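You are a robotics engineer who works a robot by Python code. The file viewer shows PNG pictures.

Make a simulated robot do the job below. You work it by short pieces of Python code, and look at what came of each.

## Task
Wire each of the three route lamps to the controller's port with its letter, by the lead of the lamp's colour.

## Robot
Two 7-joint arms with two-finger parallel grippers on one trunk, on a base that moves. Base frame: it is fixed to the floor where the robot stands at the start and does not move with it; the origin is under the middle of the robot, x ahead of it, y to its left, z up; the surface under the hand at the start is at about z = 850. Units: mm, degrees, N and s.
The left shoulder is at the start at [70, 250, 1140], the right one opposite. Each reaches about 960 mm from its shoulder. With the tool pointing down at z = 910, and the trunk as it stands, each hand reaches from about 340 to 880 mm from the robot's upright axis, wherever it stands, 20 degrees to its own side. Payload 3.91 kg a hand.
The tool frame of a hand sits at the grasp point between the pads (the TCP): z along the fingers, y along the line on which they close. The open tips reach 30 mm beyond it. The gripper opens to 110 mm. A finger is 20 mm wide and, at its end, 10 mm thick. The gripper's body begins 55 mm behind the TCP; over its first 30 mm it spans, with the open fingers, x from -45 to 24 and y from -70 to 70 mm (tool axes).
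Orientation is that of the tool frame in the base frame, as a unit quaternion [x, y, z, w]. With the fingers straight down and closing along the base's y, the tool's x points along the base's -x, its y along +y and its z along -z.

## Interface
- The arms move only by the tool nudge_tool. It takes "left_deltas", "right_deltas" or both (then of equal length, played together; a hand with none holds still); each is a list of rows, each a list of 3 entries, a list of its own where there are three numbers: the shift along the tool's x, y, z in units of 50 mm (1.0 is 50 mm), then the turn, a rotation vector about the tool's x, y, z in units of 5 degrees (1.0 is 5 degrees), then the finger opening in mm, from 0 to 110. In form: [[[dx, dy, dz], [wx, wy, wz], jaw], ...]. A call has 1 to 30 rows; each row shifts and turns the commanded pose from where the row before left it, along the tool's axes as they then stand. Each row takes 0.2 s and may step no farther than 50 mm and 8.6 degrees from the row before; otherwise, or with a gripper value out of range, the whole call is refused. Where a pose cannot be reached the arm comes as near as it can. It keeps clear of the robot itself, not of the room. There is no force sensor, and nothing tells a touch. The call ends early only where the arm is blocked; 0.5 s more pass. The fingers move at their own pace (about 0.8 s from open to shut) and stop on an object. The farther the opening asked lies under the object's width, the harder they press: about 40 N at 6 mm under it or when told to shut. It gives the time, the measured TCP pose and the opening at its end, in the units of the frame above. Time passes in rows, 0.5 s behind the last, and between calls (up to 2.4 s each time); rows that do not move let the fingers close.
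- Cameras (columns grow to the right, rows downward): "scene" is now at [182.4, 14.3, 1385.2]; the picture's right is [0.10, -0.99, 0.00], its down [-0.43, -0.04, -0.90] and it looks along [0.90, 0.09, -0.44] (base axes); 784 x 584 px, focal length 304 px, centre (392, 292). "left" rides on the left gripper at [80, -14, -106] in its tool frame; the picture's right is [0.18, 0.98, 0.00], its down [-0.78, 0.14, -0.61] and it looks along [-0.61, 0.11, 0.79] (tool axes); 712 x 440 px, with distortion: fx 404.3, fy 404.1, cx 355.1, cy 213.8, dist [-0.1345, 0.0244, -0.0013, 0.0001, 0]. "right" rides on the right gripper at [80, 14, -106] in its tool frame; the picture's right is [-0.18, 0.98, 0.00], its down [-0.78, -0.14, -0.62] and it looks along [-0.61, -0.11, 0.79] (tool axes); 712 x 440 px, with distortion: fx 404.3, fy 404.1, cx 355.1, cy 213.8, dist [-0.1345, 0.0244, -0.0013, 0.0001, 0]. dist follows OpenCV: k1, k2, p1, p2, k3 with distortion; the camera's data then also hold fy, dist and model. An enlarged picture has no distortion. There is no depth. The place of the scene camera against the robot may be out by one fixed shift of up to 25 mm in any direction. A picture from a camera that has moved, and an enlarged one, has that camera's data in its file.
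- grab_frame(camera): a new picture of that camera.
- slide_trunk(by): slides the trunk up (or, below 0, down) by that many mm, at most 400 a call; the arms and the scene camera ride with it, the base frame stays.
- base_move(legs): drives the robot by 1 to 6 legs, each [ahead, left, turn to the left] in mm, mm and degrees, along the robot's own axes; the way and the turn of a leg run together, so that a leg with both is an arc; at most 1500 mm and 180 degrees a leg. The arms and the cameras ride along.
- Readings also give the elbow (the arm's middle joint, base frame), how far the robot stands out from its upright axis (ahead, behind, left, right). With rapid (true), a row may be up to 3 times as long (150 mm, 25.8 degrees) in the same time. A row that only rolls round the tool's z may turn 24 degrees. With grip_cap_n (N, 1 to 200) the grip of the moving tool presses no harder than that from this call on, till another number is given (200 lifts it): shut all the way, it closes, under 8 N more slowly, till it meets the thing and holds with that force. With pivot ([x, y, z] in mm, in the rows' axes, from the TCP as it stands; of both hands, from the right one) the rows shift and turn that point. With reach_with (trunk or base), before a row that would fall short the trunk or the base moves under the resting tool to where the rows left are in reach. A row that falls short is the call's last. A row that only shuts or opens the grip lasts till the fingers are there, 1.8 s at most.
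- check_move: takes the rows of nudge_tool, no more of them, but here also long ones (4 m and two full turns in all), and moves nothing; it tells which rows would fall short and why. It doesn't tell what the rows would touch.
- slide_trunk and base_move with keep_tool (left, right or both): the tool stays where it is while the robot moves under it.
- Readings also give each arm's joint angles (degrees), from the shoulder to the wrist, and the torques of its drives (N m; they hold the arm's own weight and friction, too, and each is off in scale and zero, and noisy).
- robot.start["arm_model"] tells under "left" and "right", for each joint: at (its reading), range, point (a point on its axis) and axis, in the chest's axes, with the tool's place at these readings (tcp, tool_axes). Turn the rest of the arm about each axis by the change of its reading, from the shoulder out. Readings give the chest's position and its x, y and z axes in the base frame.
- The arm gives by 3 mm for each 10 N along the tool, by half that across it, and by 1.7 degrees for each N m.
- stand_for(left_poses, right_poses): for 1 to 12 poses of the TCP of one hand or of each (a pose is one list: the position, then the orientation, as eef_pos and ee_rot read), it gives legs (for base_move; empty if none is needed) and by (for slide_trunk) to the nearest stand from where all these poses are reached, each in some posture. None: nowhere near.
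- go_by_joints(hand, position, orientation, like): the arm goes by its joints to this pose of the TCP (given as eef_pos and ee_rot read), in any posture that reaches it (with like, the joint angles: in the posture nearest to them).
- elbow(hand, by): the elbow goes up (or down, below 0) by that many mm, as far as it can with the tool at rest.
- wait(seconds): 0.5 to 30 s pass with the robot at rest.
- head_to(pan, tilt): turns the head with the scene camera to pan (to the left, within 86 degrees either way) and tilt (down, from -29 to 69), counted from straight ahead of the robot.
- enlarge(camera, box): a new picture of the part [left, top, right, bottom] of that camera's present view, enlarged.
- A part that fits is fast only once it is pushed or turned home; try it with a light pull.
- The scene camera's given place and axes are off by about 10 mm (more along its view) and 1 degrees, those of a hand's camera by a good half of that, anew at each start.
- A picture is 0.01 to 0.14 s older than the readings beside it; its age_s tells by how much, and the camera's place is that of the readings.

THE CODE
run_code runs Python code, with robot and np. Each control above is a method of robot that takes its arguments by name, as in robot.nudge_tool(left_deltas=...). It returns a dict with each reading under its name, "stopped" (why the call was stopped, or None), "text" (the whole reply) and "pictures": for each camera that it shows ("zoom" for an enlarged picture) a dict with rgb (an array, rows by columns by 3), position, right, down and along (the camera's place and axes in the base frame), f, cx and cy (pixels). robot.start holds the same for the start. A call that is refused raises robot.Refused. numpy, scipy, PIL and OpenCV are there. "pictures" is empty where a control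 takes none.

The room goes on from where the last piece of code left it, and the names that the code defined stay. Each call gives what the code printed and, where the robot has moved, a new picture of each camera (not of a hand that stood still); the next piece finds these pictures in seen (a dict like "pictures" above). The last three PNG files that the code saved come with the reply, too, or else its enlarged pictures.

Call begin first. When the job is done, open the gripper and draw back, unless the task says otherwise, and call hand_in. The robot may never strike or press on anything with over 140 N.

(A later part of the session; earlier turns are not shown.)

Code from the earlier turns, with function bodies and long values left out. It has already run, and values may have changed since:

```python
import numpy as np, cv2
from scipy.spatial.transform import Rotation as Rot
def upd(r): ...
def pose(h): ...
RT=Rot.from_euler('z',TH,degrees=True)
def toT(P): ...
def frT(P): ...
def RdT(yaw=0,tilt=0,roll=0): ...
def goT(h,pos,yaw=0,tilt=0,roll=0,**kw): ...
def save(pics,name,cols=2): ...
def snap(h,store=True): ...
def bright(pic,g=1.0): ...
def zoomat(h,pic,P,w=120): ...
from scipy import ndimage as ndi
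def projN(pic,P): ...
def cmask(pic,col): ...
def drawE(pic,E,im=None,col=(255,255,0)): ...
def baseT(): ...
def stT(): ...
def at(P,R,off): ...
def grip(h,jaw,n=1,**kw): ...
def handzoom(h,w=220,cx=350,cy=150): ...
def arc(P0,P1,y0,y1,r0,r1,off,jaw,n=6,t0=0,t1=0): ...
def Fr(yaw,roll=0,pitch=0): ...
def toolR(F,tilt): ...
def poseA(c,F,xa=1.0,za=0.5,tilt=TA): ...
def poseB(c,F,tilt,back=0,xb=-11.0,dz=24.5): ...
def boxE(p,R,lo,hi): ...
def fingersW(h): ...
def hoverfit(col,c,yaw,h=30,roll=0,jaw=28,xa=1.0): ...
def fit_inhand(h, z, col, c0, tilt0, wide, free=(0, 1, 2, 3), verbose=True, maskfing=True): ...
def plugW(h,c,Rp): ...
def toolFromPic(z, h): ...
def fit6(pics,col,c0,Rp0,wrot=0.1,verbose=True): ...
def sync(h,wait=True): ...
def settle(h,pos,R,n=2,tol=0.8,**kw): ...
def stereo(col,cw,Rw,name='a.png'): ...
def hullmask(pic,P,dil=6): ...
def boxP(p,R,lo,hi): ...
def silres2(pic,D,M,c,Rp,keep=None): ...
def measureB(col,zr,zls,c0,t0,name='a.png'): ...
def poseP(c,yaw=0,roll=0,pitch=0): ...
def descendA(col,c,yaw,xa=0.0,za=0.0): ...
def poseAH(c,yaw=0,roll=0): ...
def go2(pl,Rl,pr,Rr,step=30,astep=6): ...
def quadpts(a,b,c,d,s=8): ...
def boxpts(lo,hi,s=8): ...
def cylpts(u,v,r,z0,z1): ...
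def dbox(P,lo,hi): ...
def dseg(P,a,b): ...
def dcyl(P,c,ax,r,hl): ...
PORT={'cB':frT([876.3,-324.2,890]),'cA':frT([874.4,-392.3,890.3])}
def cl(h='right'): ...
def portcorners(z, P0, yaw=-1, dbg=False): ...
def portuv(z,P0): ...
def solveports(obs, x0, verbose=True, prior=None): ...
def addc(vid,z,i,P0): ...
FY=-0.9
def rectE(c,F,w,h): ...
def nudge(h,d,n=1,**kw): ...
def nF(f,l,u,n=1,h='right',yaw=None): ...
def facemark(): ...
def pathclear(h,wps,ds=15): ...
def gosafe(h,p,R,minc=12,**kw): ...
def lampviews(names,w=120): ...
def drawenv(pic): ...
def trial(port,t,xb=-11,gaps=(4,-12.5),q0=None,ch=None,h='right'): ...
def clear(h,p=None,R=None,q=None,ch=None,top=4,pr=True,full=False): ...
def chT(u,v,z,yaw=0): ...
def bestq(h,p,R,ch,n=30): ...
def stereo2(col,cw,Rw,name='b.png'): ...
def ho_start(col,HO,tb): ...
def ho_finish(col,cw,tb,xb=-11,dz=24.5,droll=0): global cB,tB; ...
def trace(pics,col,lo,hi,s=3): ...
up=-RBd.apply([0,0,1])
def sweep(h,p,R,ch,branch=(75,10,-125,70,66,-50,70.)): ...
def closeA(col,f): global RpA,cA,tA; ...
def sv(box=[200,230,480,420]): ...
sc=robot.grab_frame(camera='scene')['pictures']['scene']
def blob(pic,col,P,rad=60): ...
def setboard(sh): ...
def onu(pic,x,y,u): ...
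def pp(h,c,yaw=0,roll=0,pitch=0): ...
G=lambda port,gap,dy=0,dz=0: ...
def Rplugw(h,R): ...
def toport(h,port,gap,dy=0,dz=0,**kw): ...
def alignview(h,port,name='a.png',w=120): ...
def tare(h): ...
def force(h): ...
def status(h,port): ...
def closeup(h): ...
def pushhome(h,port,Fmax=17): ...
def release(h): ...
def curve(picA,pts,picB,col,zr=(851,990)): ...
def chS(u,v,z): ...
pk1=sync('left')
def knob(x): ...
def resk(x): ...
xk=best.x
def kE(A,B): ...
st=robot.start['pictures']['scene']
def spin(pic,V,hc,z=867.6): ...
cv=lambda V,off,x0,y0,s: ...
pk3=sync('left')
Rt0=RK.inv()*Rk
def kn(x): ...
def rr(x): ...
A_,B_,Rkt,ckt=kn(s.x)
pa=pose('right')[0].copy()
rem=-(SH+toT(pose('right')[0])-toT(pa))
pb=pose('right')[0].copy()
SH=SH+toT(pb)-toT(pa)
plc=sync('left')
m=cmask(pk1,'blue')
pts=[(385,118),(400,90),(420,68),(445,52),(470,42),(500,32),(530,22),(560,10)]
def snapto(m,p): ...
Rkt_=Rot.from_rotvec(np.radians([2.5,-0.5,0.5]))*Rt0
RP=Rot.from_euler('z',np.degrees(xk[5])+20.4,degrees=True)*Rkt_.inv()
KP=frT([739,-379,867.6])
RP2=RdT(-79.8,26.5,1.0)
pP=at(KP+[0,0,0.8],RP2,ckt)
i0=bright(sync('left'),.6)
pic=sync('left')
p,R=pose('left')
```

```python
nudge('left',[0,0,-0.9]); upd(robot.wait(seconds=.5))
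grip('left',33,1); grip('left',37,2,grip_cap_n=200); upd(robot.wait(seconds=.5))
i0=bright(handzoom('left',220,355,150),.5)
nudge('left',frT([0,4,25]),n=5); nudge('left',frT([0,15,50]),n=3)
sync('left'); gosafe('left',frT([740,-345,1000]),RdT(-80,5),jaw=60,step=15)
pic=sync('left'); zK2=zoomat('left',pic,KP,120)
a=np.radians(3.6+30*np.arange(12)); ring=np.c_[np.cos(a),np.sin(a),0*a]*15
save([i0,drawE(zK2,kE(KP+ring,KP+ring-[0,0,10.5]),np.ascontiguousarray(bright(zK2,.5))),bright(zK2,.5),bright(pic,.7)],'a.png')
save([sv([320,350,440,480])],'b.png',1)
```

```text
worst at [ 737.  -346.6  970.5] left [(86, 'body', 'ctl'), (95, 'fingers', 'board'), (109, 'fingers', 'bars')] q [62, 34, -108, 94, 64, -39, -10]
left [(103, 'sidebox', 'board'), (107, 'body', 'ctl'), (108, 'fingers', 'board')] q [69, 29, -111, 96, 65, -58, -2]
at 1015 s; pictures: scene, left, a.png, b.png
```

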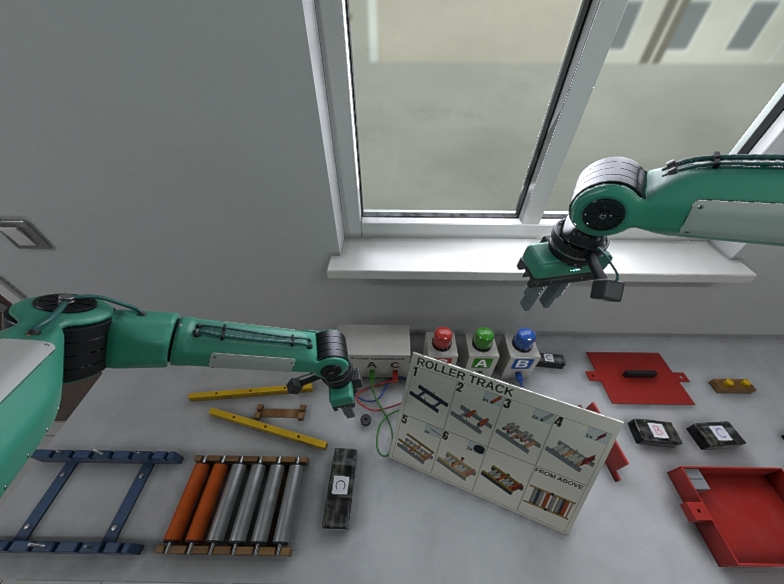

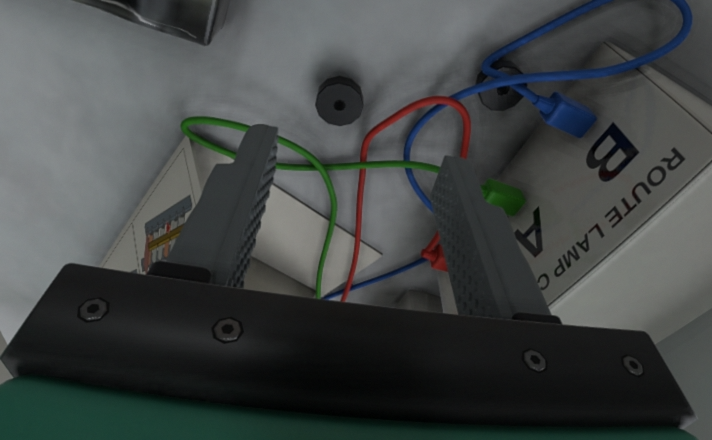

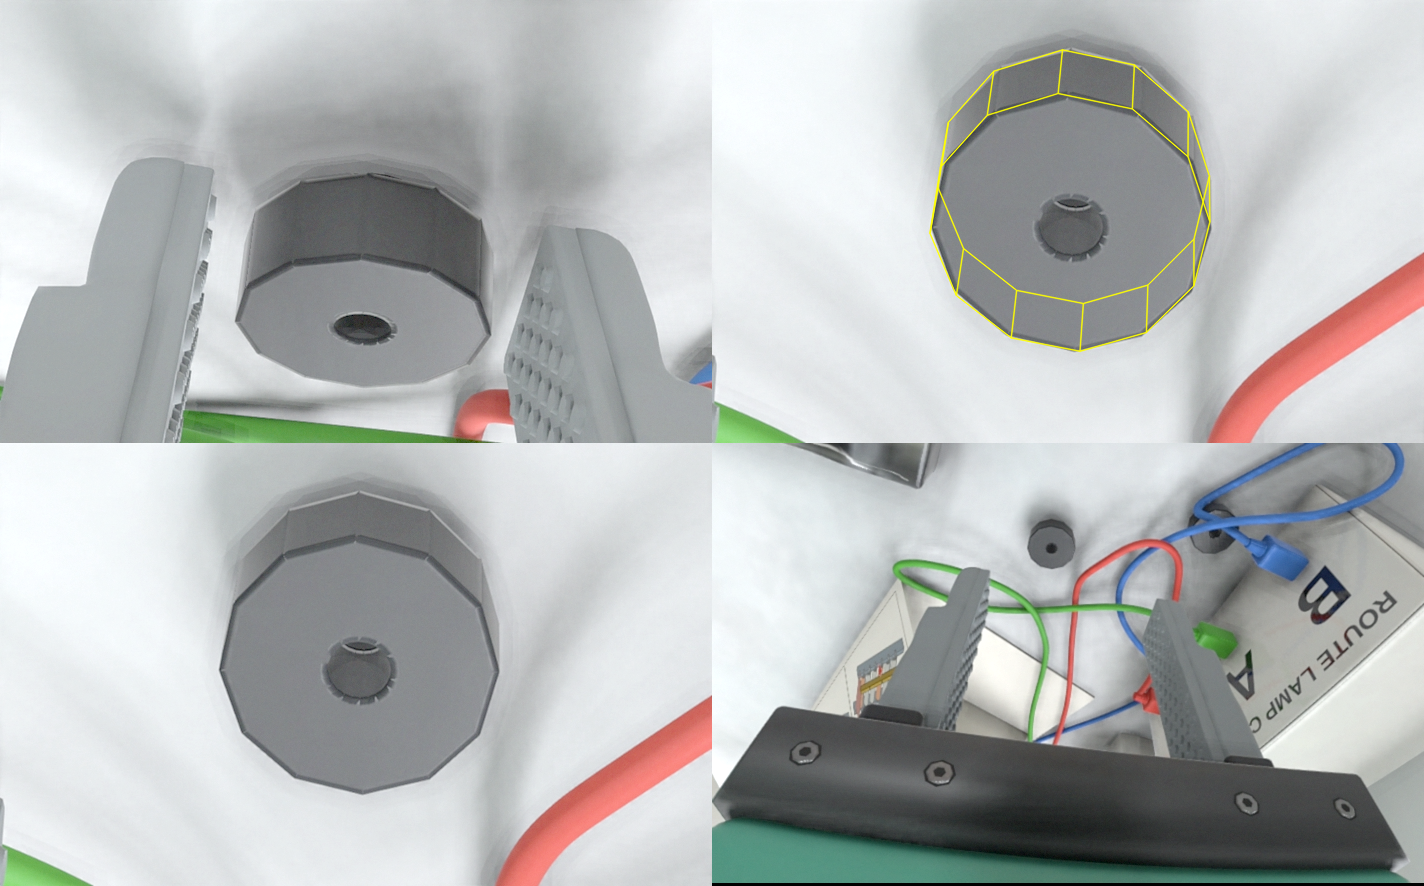

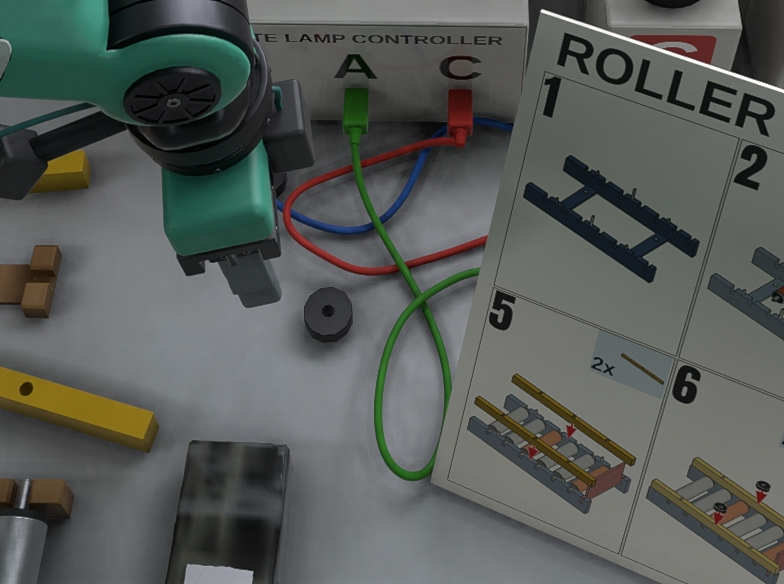

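```python
gosafe('left',frT([800,-280,1120]),RdT(-90,0),jaw=110,step=25)
gosafe('left',frT([882,-300,1100]),RdT(-90,0),step=20)
pic=sync('left'); L=[bright(zoomat('left',pic,PORT[k]+Fr(FY).apply([-8,0,0]),110),.7) for k in('cB','cA','cC')]+[bright(pic,.7)]
gosafe('right',frT([860,-800,1260]),RdT(90,0),jaw=110,step=25)
gosafe('right',frT([880,-800,1170]),RdT(90,0),step=20)
pic=sync('right'); Rr_=[bright(zoomat('right',pic,PORT[k]+Fr(FY).apply([-8,0,0]),110),.7) for k in('lB','lA','lC')]+[bright(pic,.7)]
save(L,'a.png'); save(Rr_,'b.png')
```

```text
worst at [ 759.3 -322.2 1040. ] left [(99, 'fingers', 'ctl'), (130, 'sidebox', 'board'), (132, 'body', 'ctl')] q [73, 31, -110, 97, 71, -61, -10]
left [(128, 'fingers', 'ctl'), (128, 'body', 'sill'), (165, 'flange', 'sill')] q [82, 35, -108, 98, 80, -68, -24]
worst at [ 882. -300. 1100.] left [(48, 'body', 'sill'), (84, 'flange', 'sill'), (96, 'fingers', 'sill')] q [79, 26, -106, 78, 84, -68, -35]
left [(49, 'body', 'sill'), (85, 'flange', 'sill'), (97, 'fingers', 'sill')] q [80, 26, -107, 80, 84, -67, -34]
worst at [ 860. -800. 1260.] right [(124, 'fingers', 'sill'), (125, 'body', 'wall'), (142, 'body', 'sill')] q [102, 52, -116, 91, 97, -74, -54]
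right [(123, 'fingers', 'sill'), (124, 'body', 'wall'), (141, 'body', 'sill')] q [104, 52, -117, 92, 98, -74, -54]
worst at [ 880. -800. 1170.] right [(60, 'body', 'sill'), (98, 'fingers', 'sill'), (105, 'body', 'wall')] q [94, 47, -119, 84, 96, -65, -56]
right [(59, 'body', 'sill'), (97, 'fingers', 'sill'), (104, 'body', 'wall')] q [93, 48, -117, 84, 95, -66, -56]
at 1024 s; pictures: scene, right, left, a.png, b.png
```

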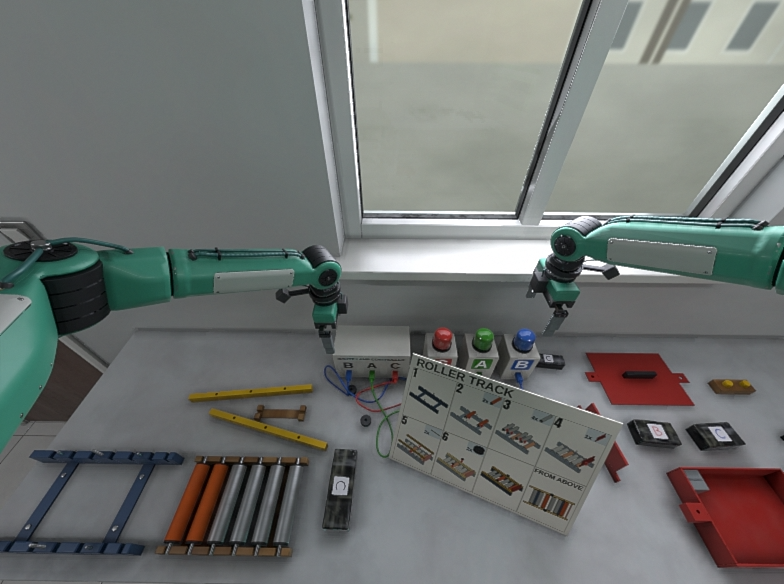

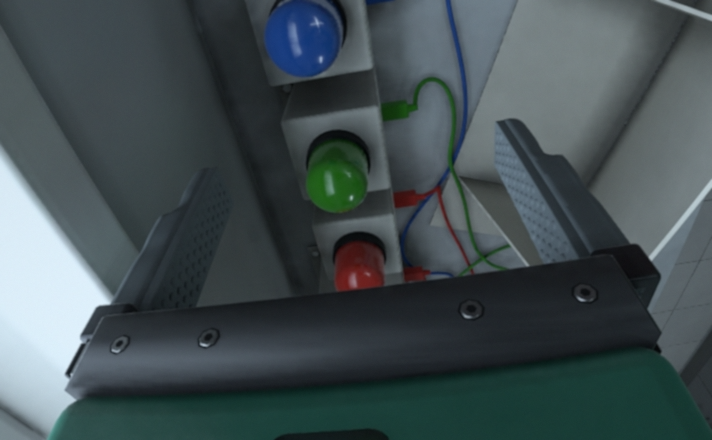

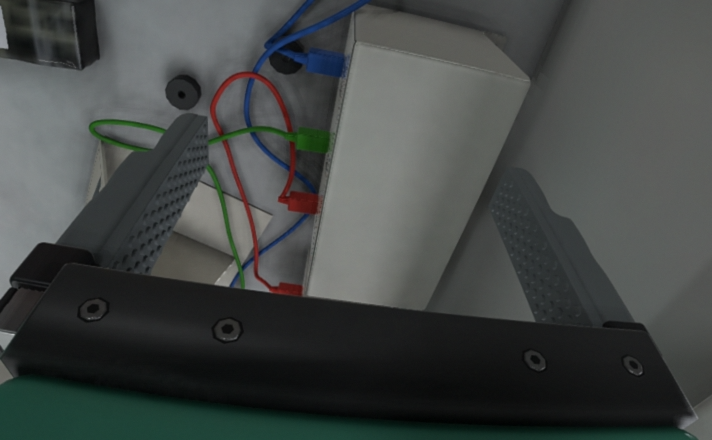

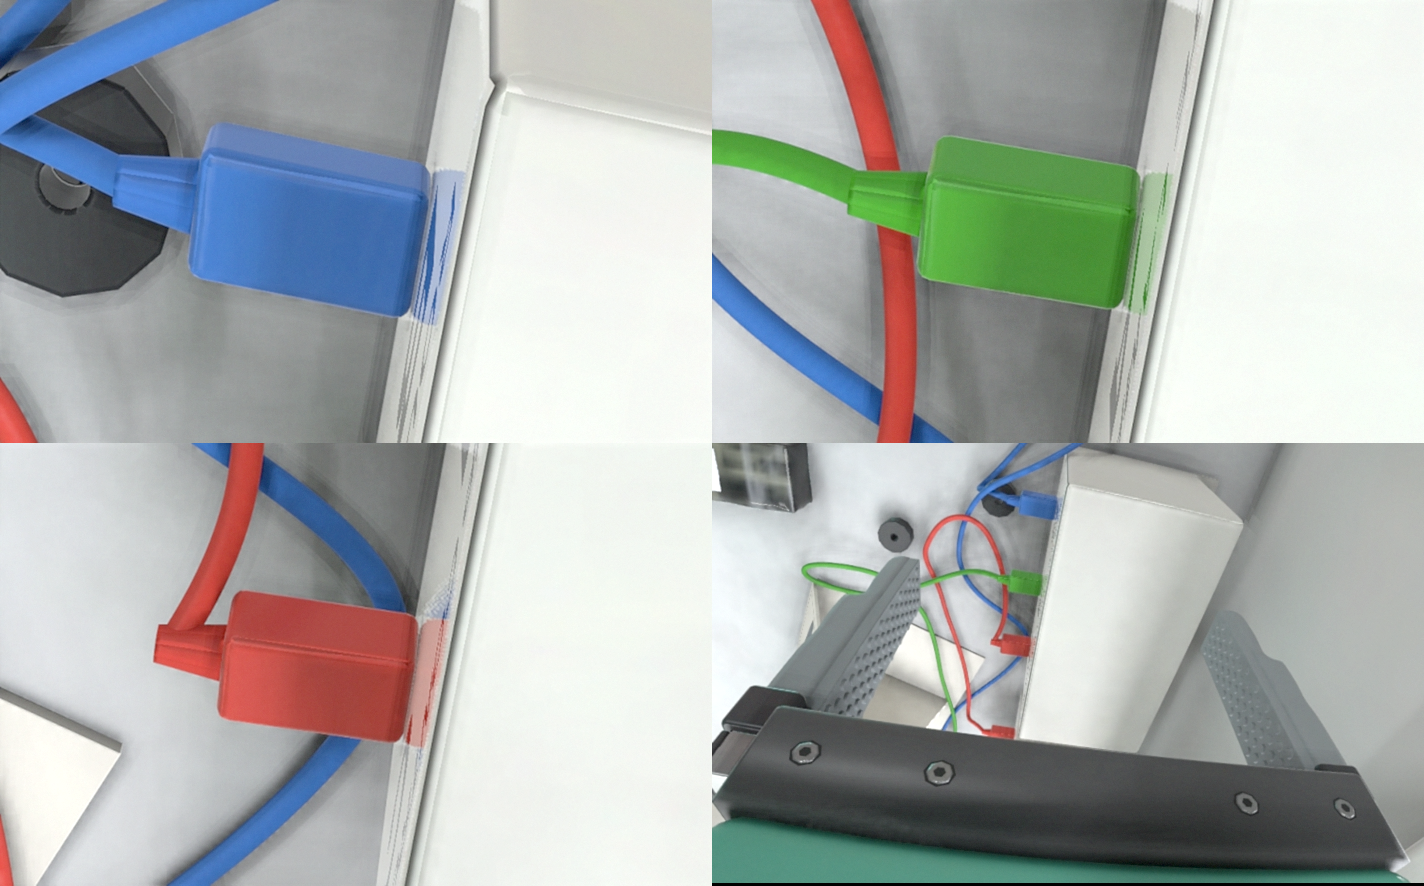

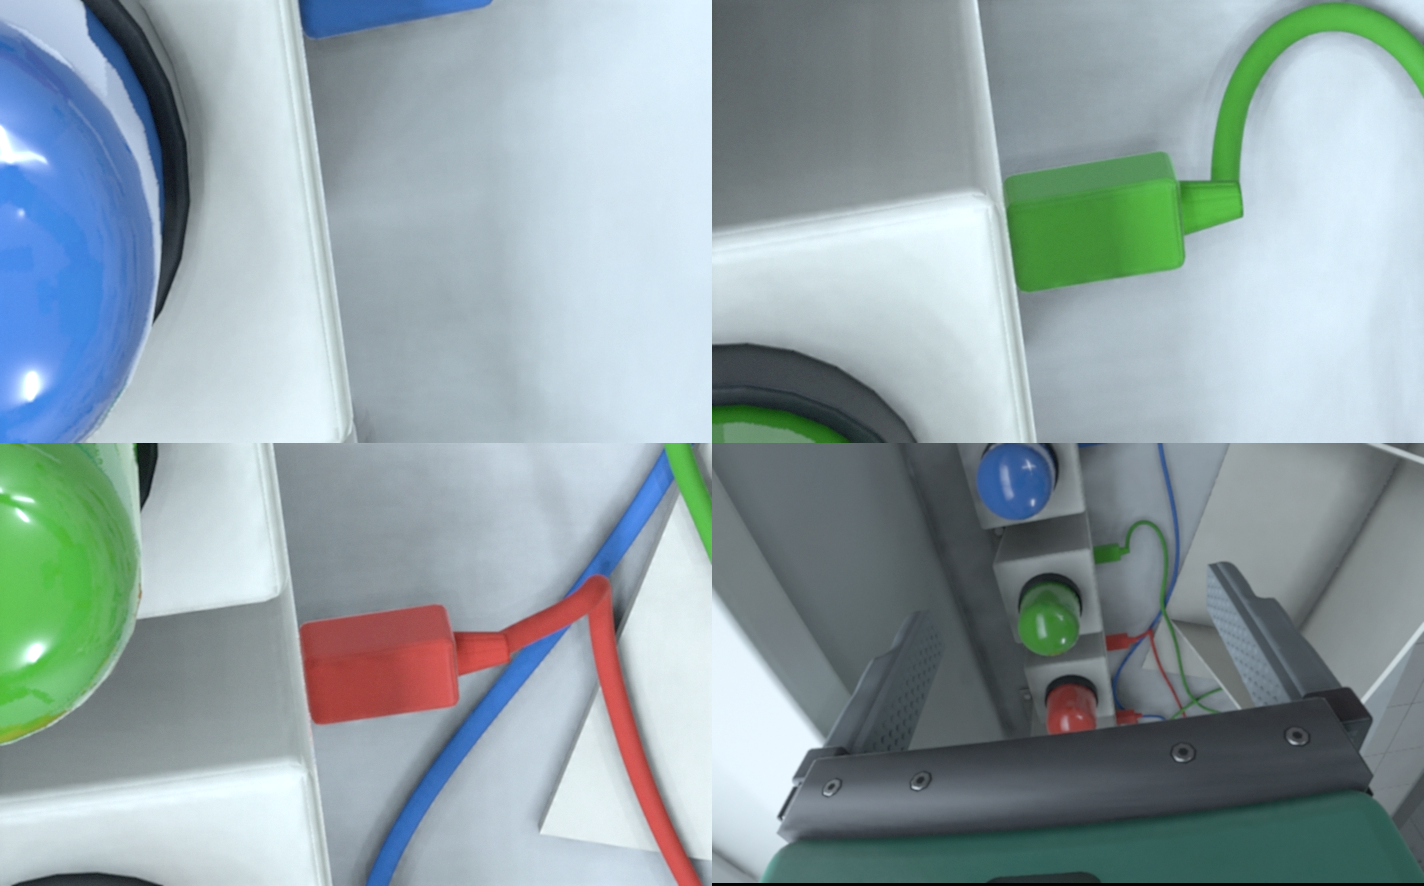

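```python
gosafe('right',frT([876,-880,1175]),RdT(90,0),step=20)
pic=sync('right'); b=bright(zoomat('right',pic,PORT['lB']+Fr(FY).apply([-8,0,0]),110),.7); b2=bright(pic,.7)
go2(frT([800,-250,1230]),RdT(-60,0),frT([820,-820,1300]),RdT(60,0),step=25)
go2(frT([700,-80,1350]),RdT(-10,0),frT([700,-800,1400]),RdT(10,0),step=25)
upd(robot.wait(seconds=8))
ps=snap('scene')
def topview(pic,off=(0,0)):
    us=np.arange(1050,400,-1.5); vs=np.arange(450,-1250,-1.5); U,Vv=np.meshgrid(us,vs,indexing='ij')
    P=frT(np.c_[U.ravel(),Vv.ravel(),np.full(U.size,860.)]); uv=projN(pic,P).reshape(*U.shape,2)+off
    return cv2.remap(bright(pic,.8),uv[...,0].astype(np.float32)-.5,uv[...,1].astype(np.float32)-.5,cv2.INTER_LINEAR)
save([b,b2],'a.png'); save([topview(sc),topview(st),topview(ps)],'b.png',1); save([sv([310,320,560,500])],'c.png',1); stT()
```

```text
worst at [ 880.2 -815.3 1171.4] right [(60, 'body', 'sill'), (98, 'fingers', 'sill'), (104, 'body', 'wall')] q [93, 48, -117, 82, 96, -66, -58]
right [(67, 'body', 'sill'), (103, 'fingers', 'sill'), (110, 'body', 'wall')] q [93, 54, -116, 81, 96, -66, -65]
left [ 697.9  -80.  1350.7] yaw,tilt,roll [-10.1   0.2   0. ] w 110.2 q [102.6, 73.4, -98.4, 123.3, 94.6, -90.8, 39.7] elbow [ 438.6  189.8 1534. ]
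right [ 697.6 -799.8 1399.3] yaw,tilt,roll [10.3 -0.1  0.1] w 109.6 q [122.4, 71.1, -113.6, 121.1, 102.5, -91.1, 37.5] elbow [  428.4 -1060.2  1582.2]
base (array([ 240.8, -437.6]), 9.8) chest z 1507.2 clock 1040.7
at 1041 s; pictures: scene, right, left, a.png, b.png, c.png
```

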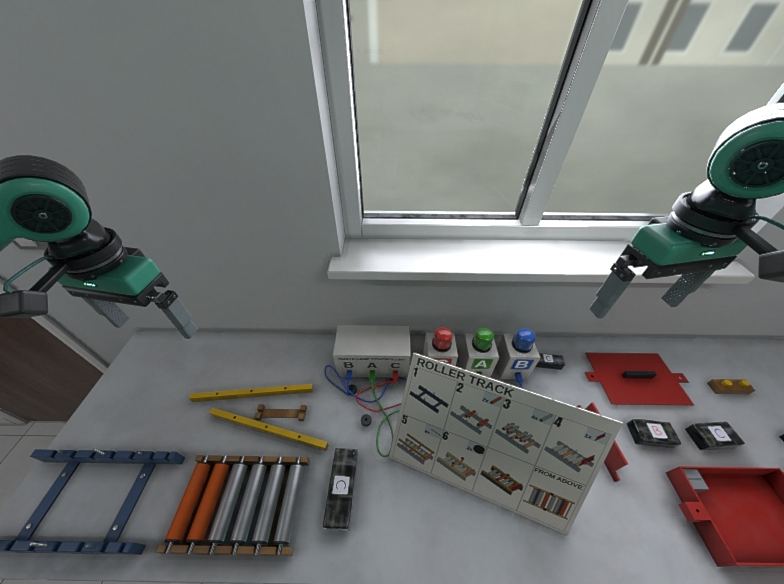

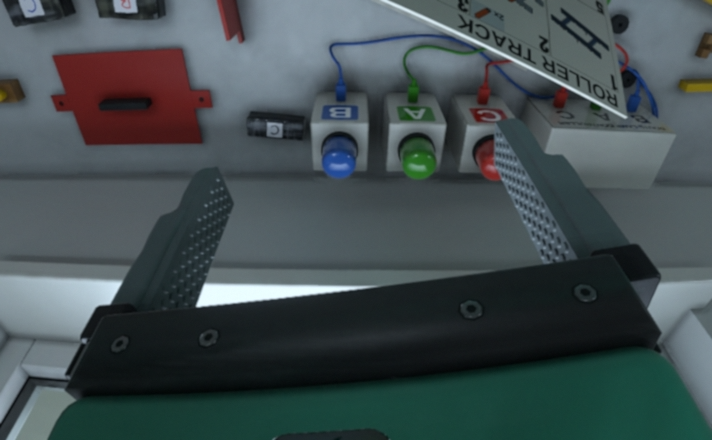

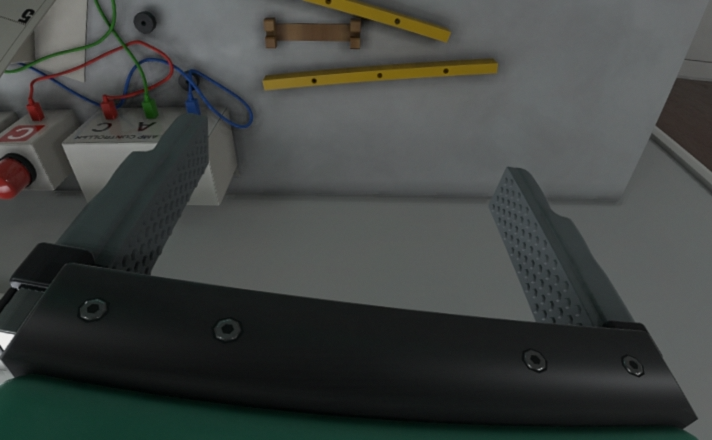

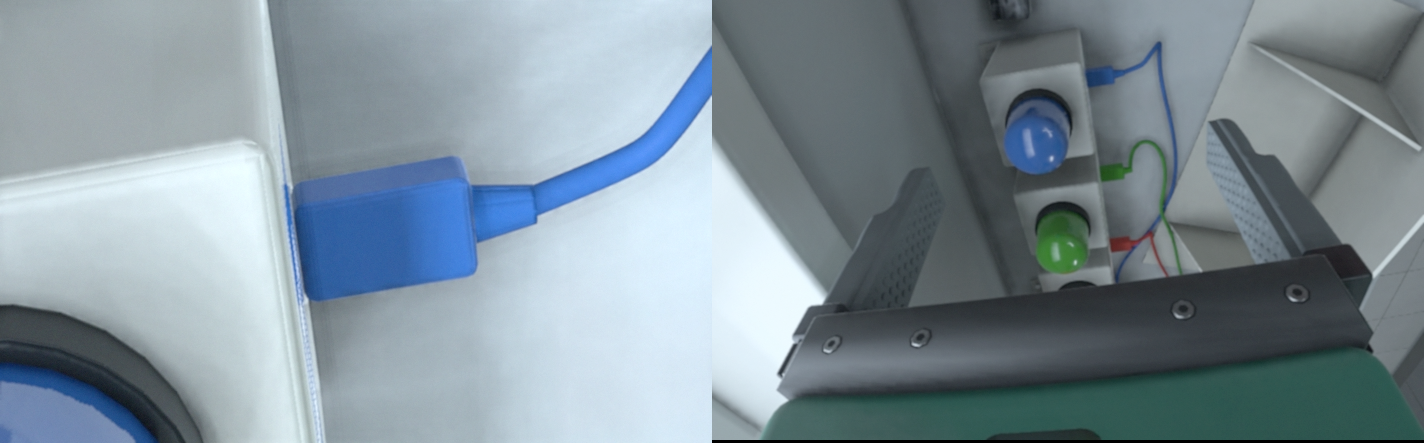

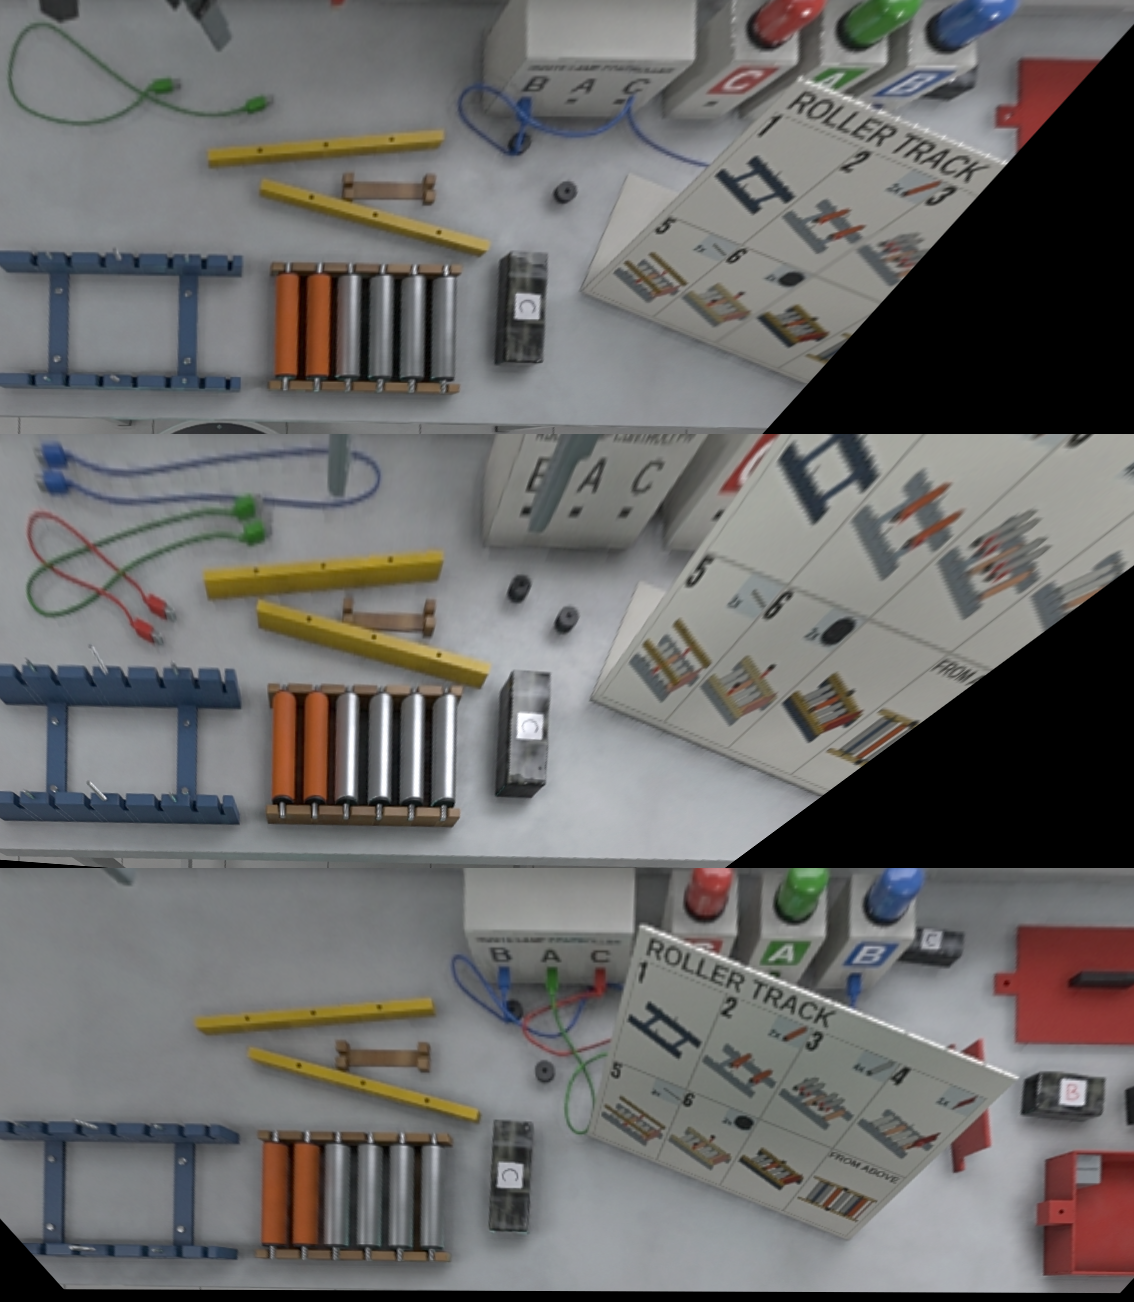

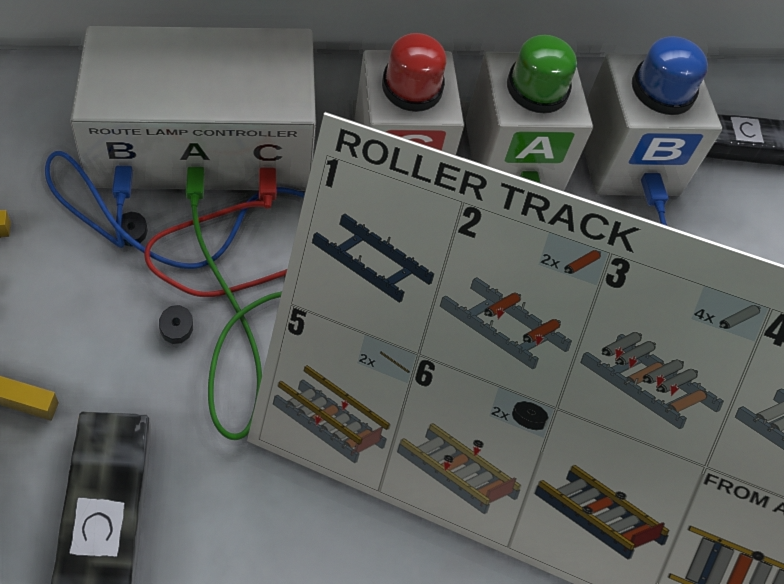

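Request:
hand_in()

```text
Handed in.
```

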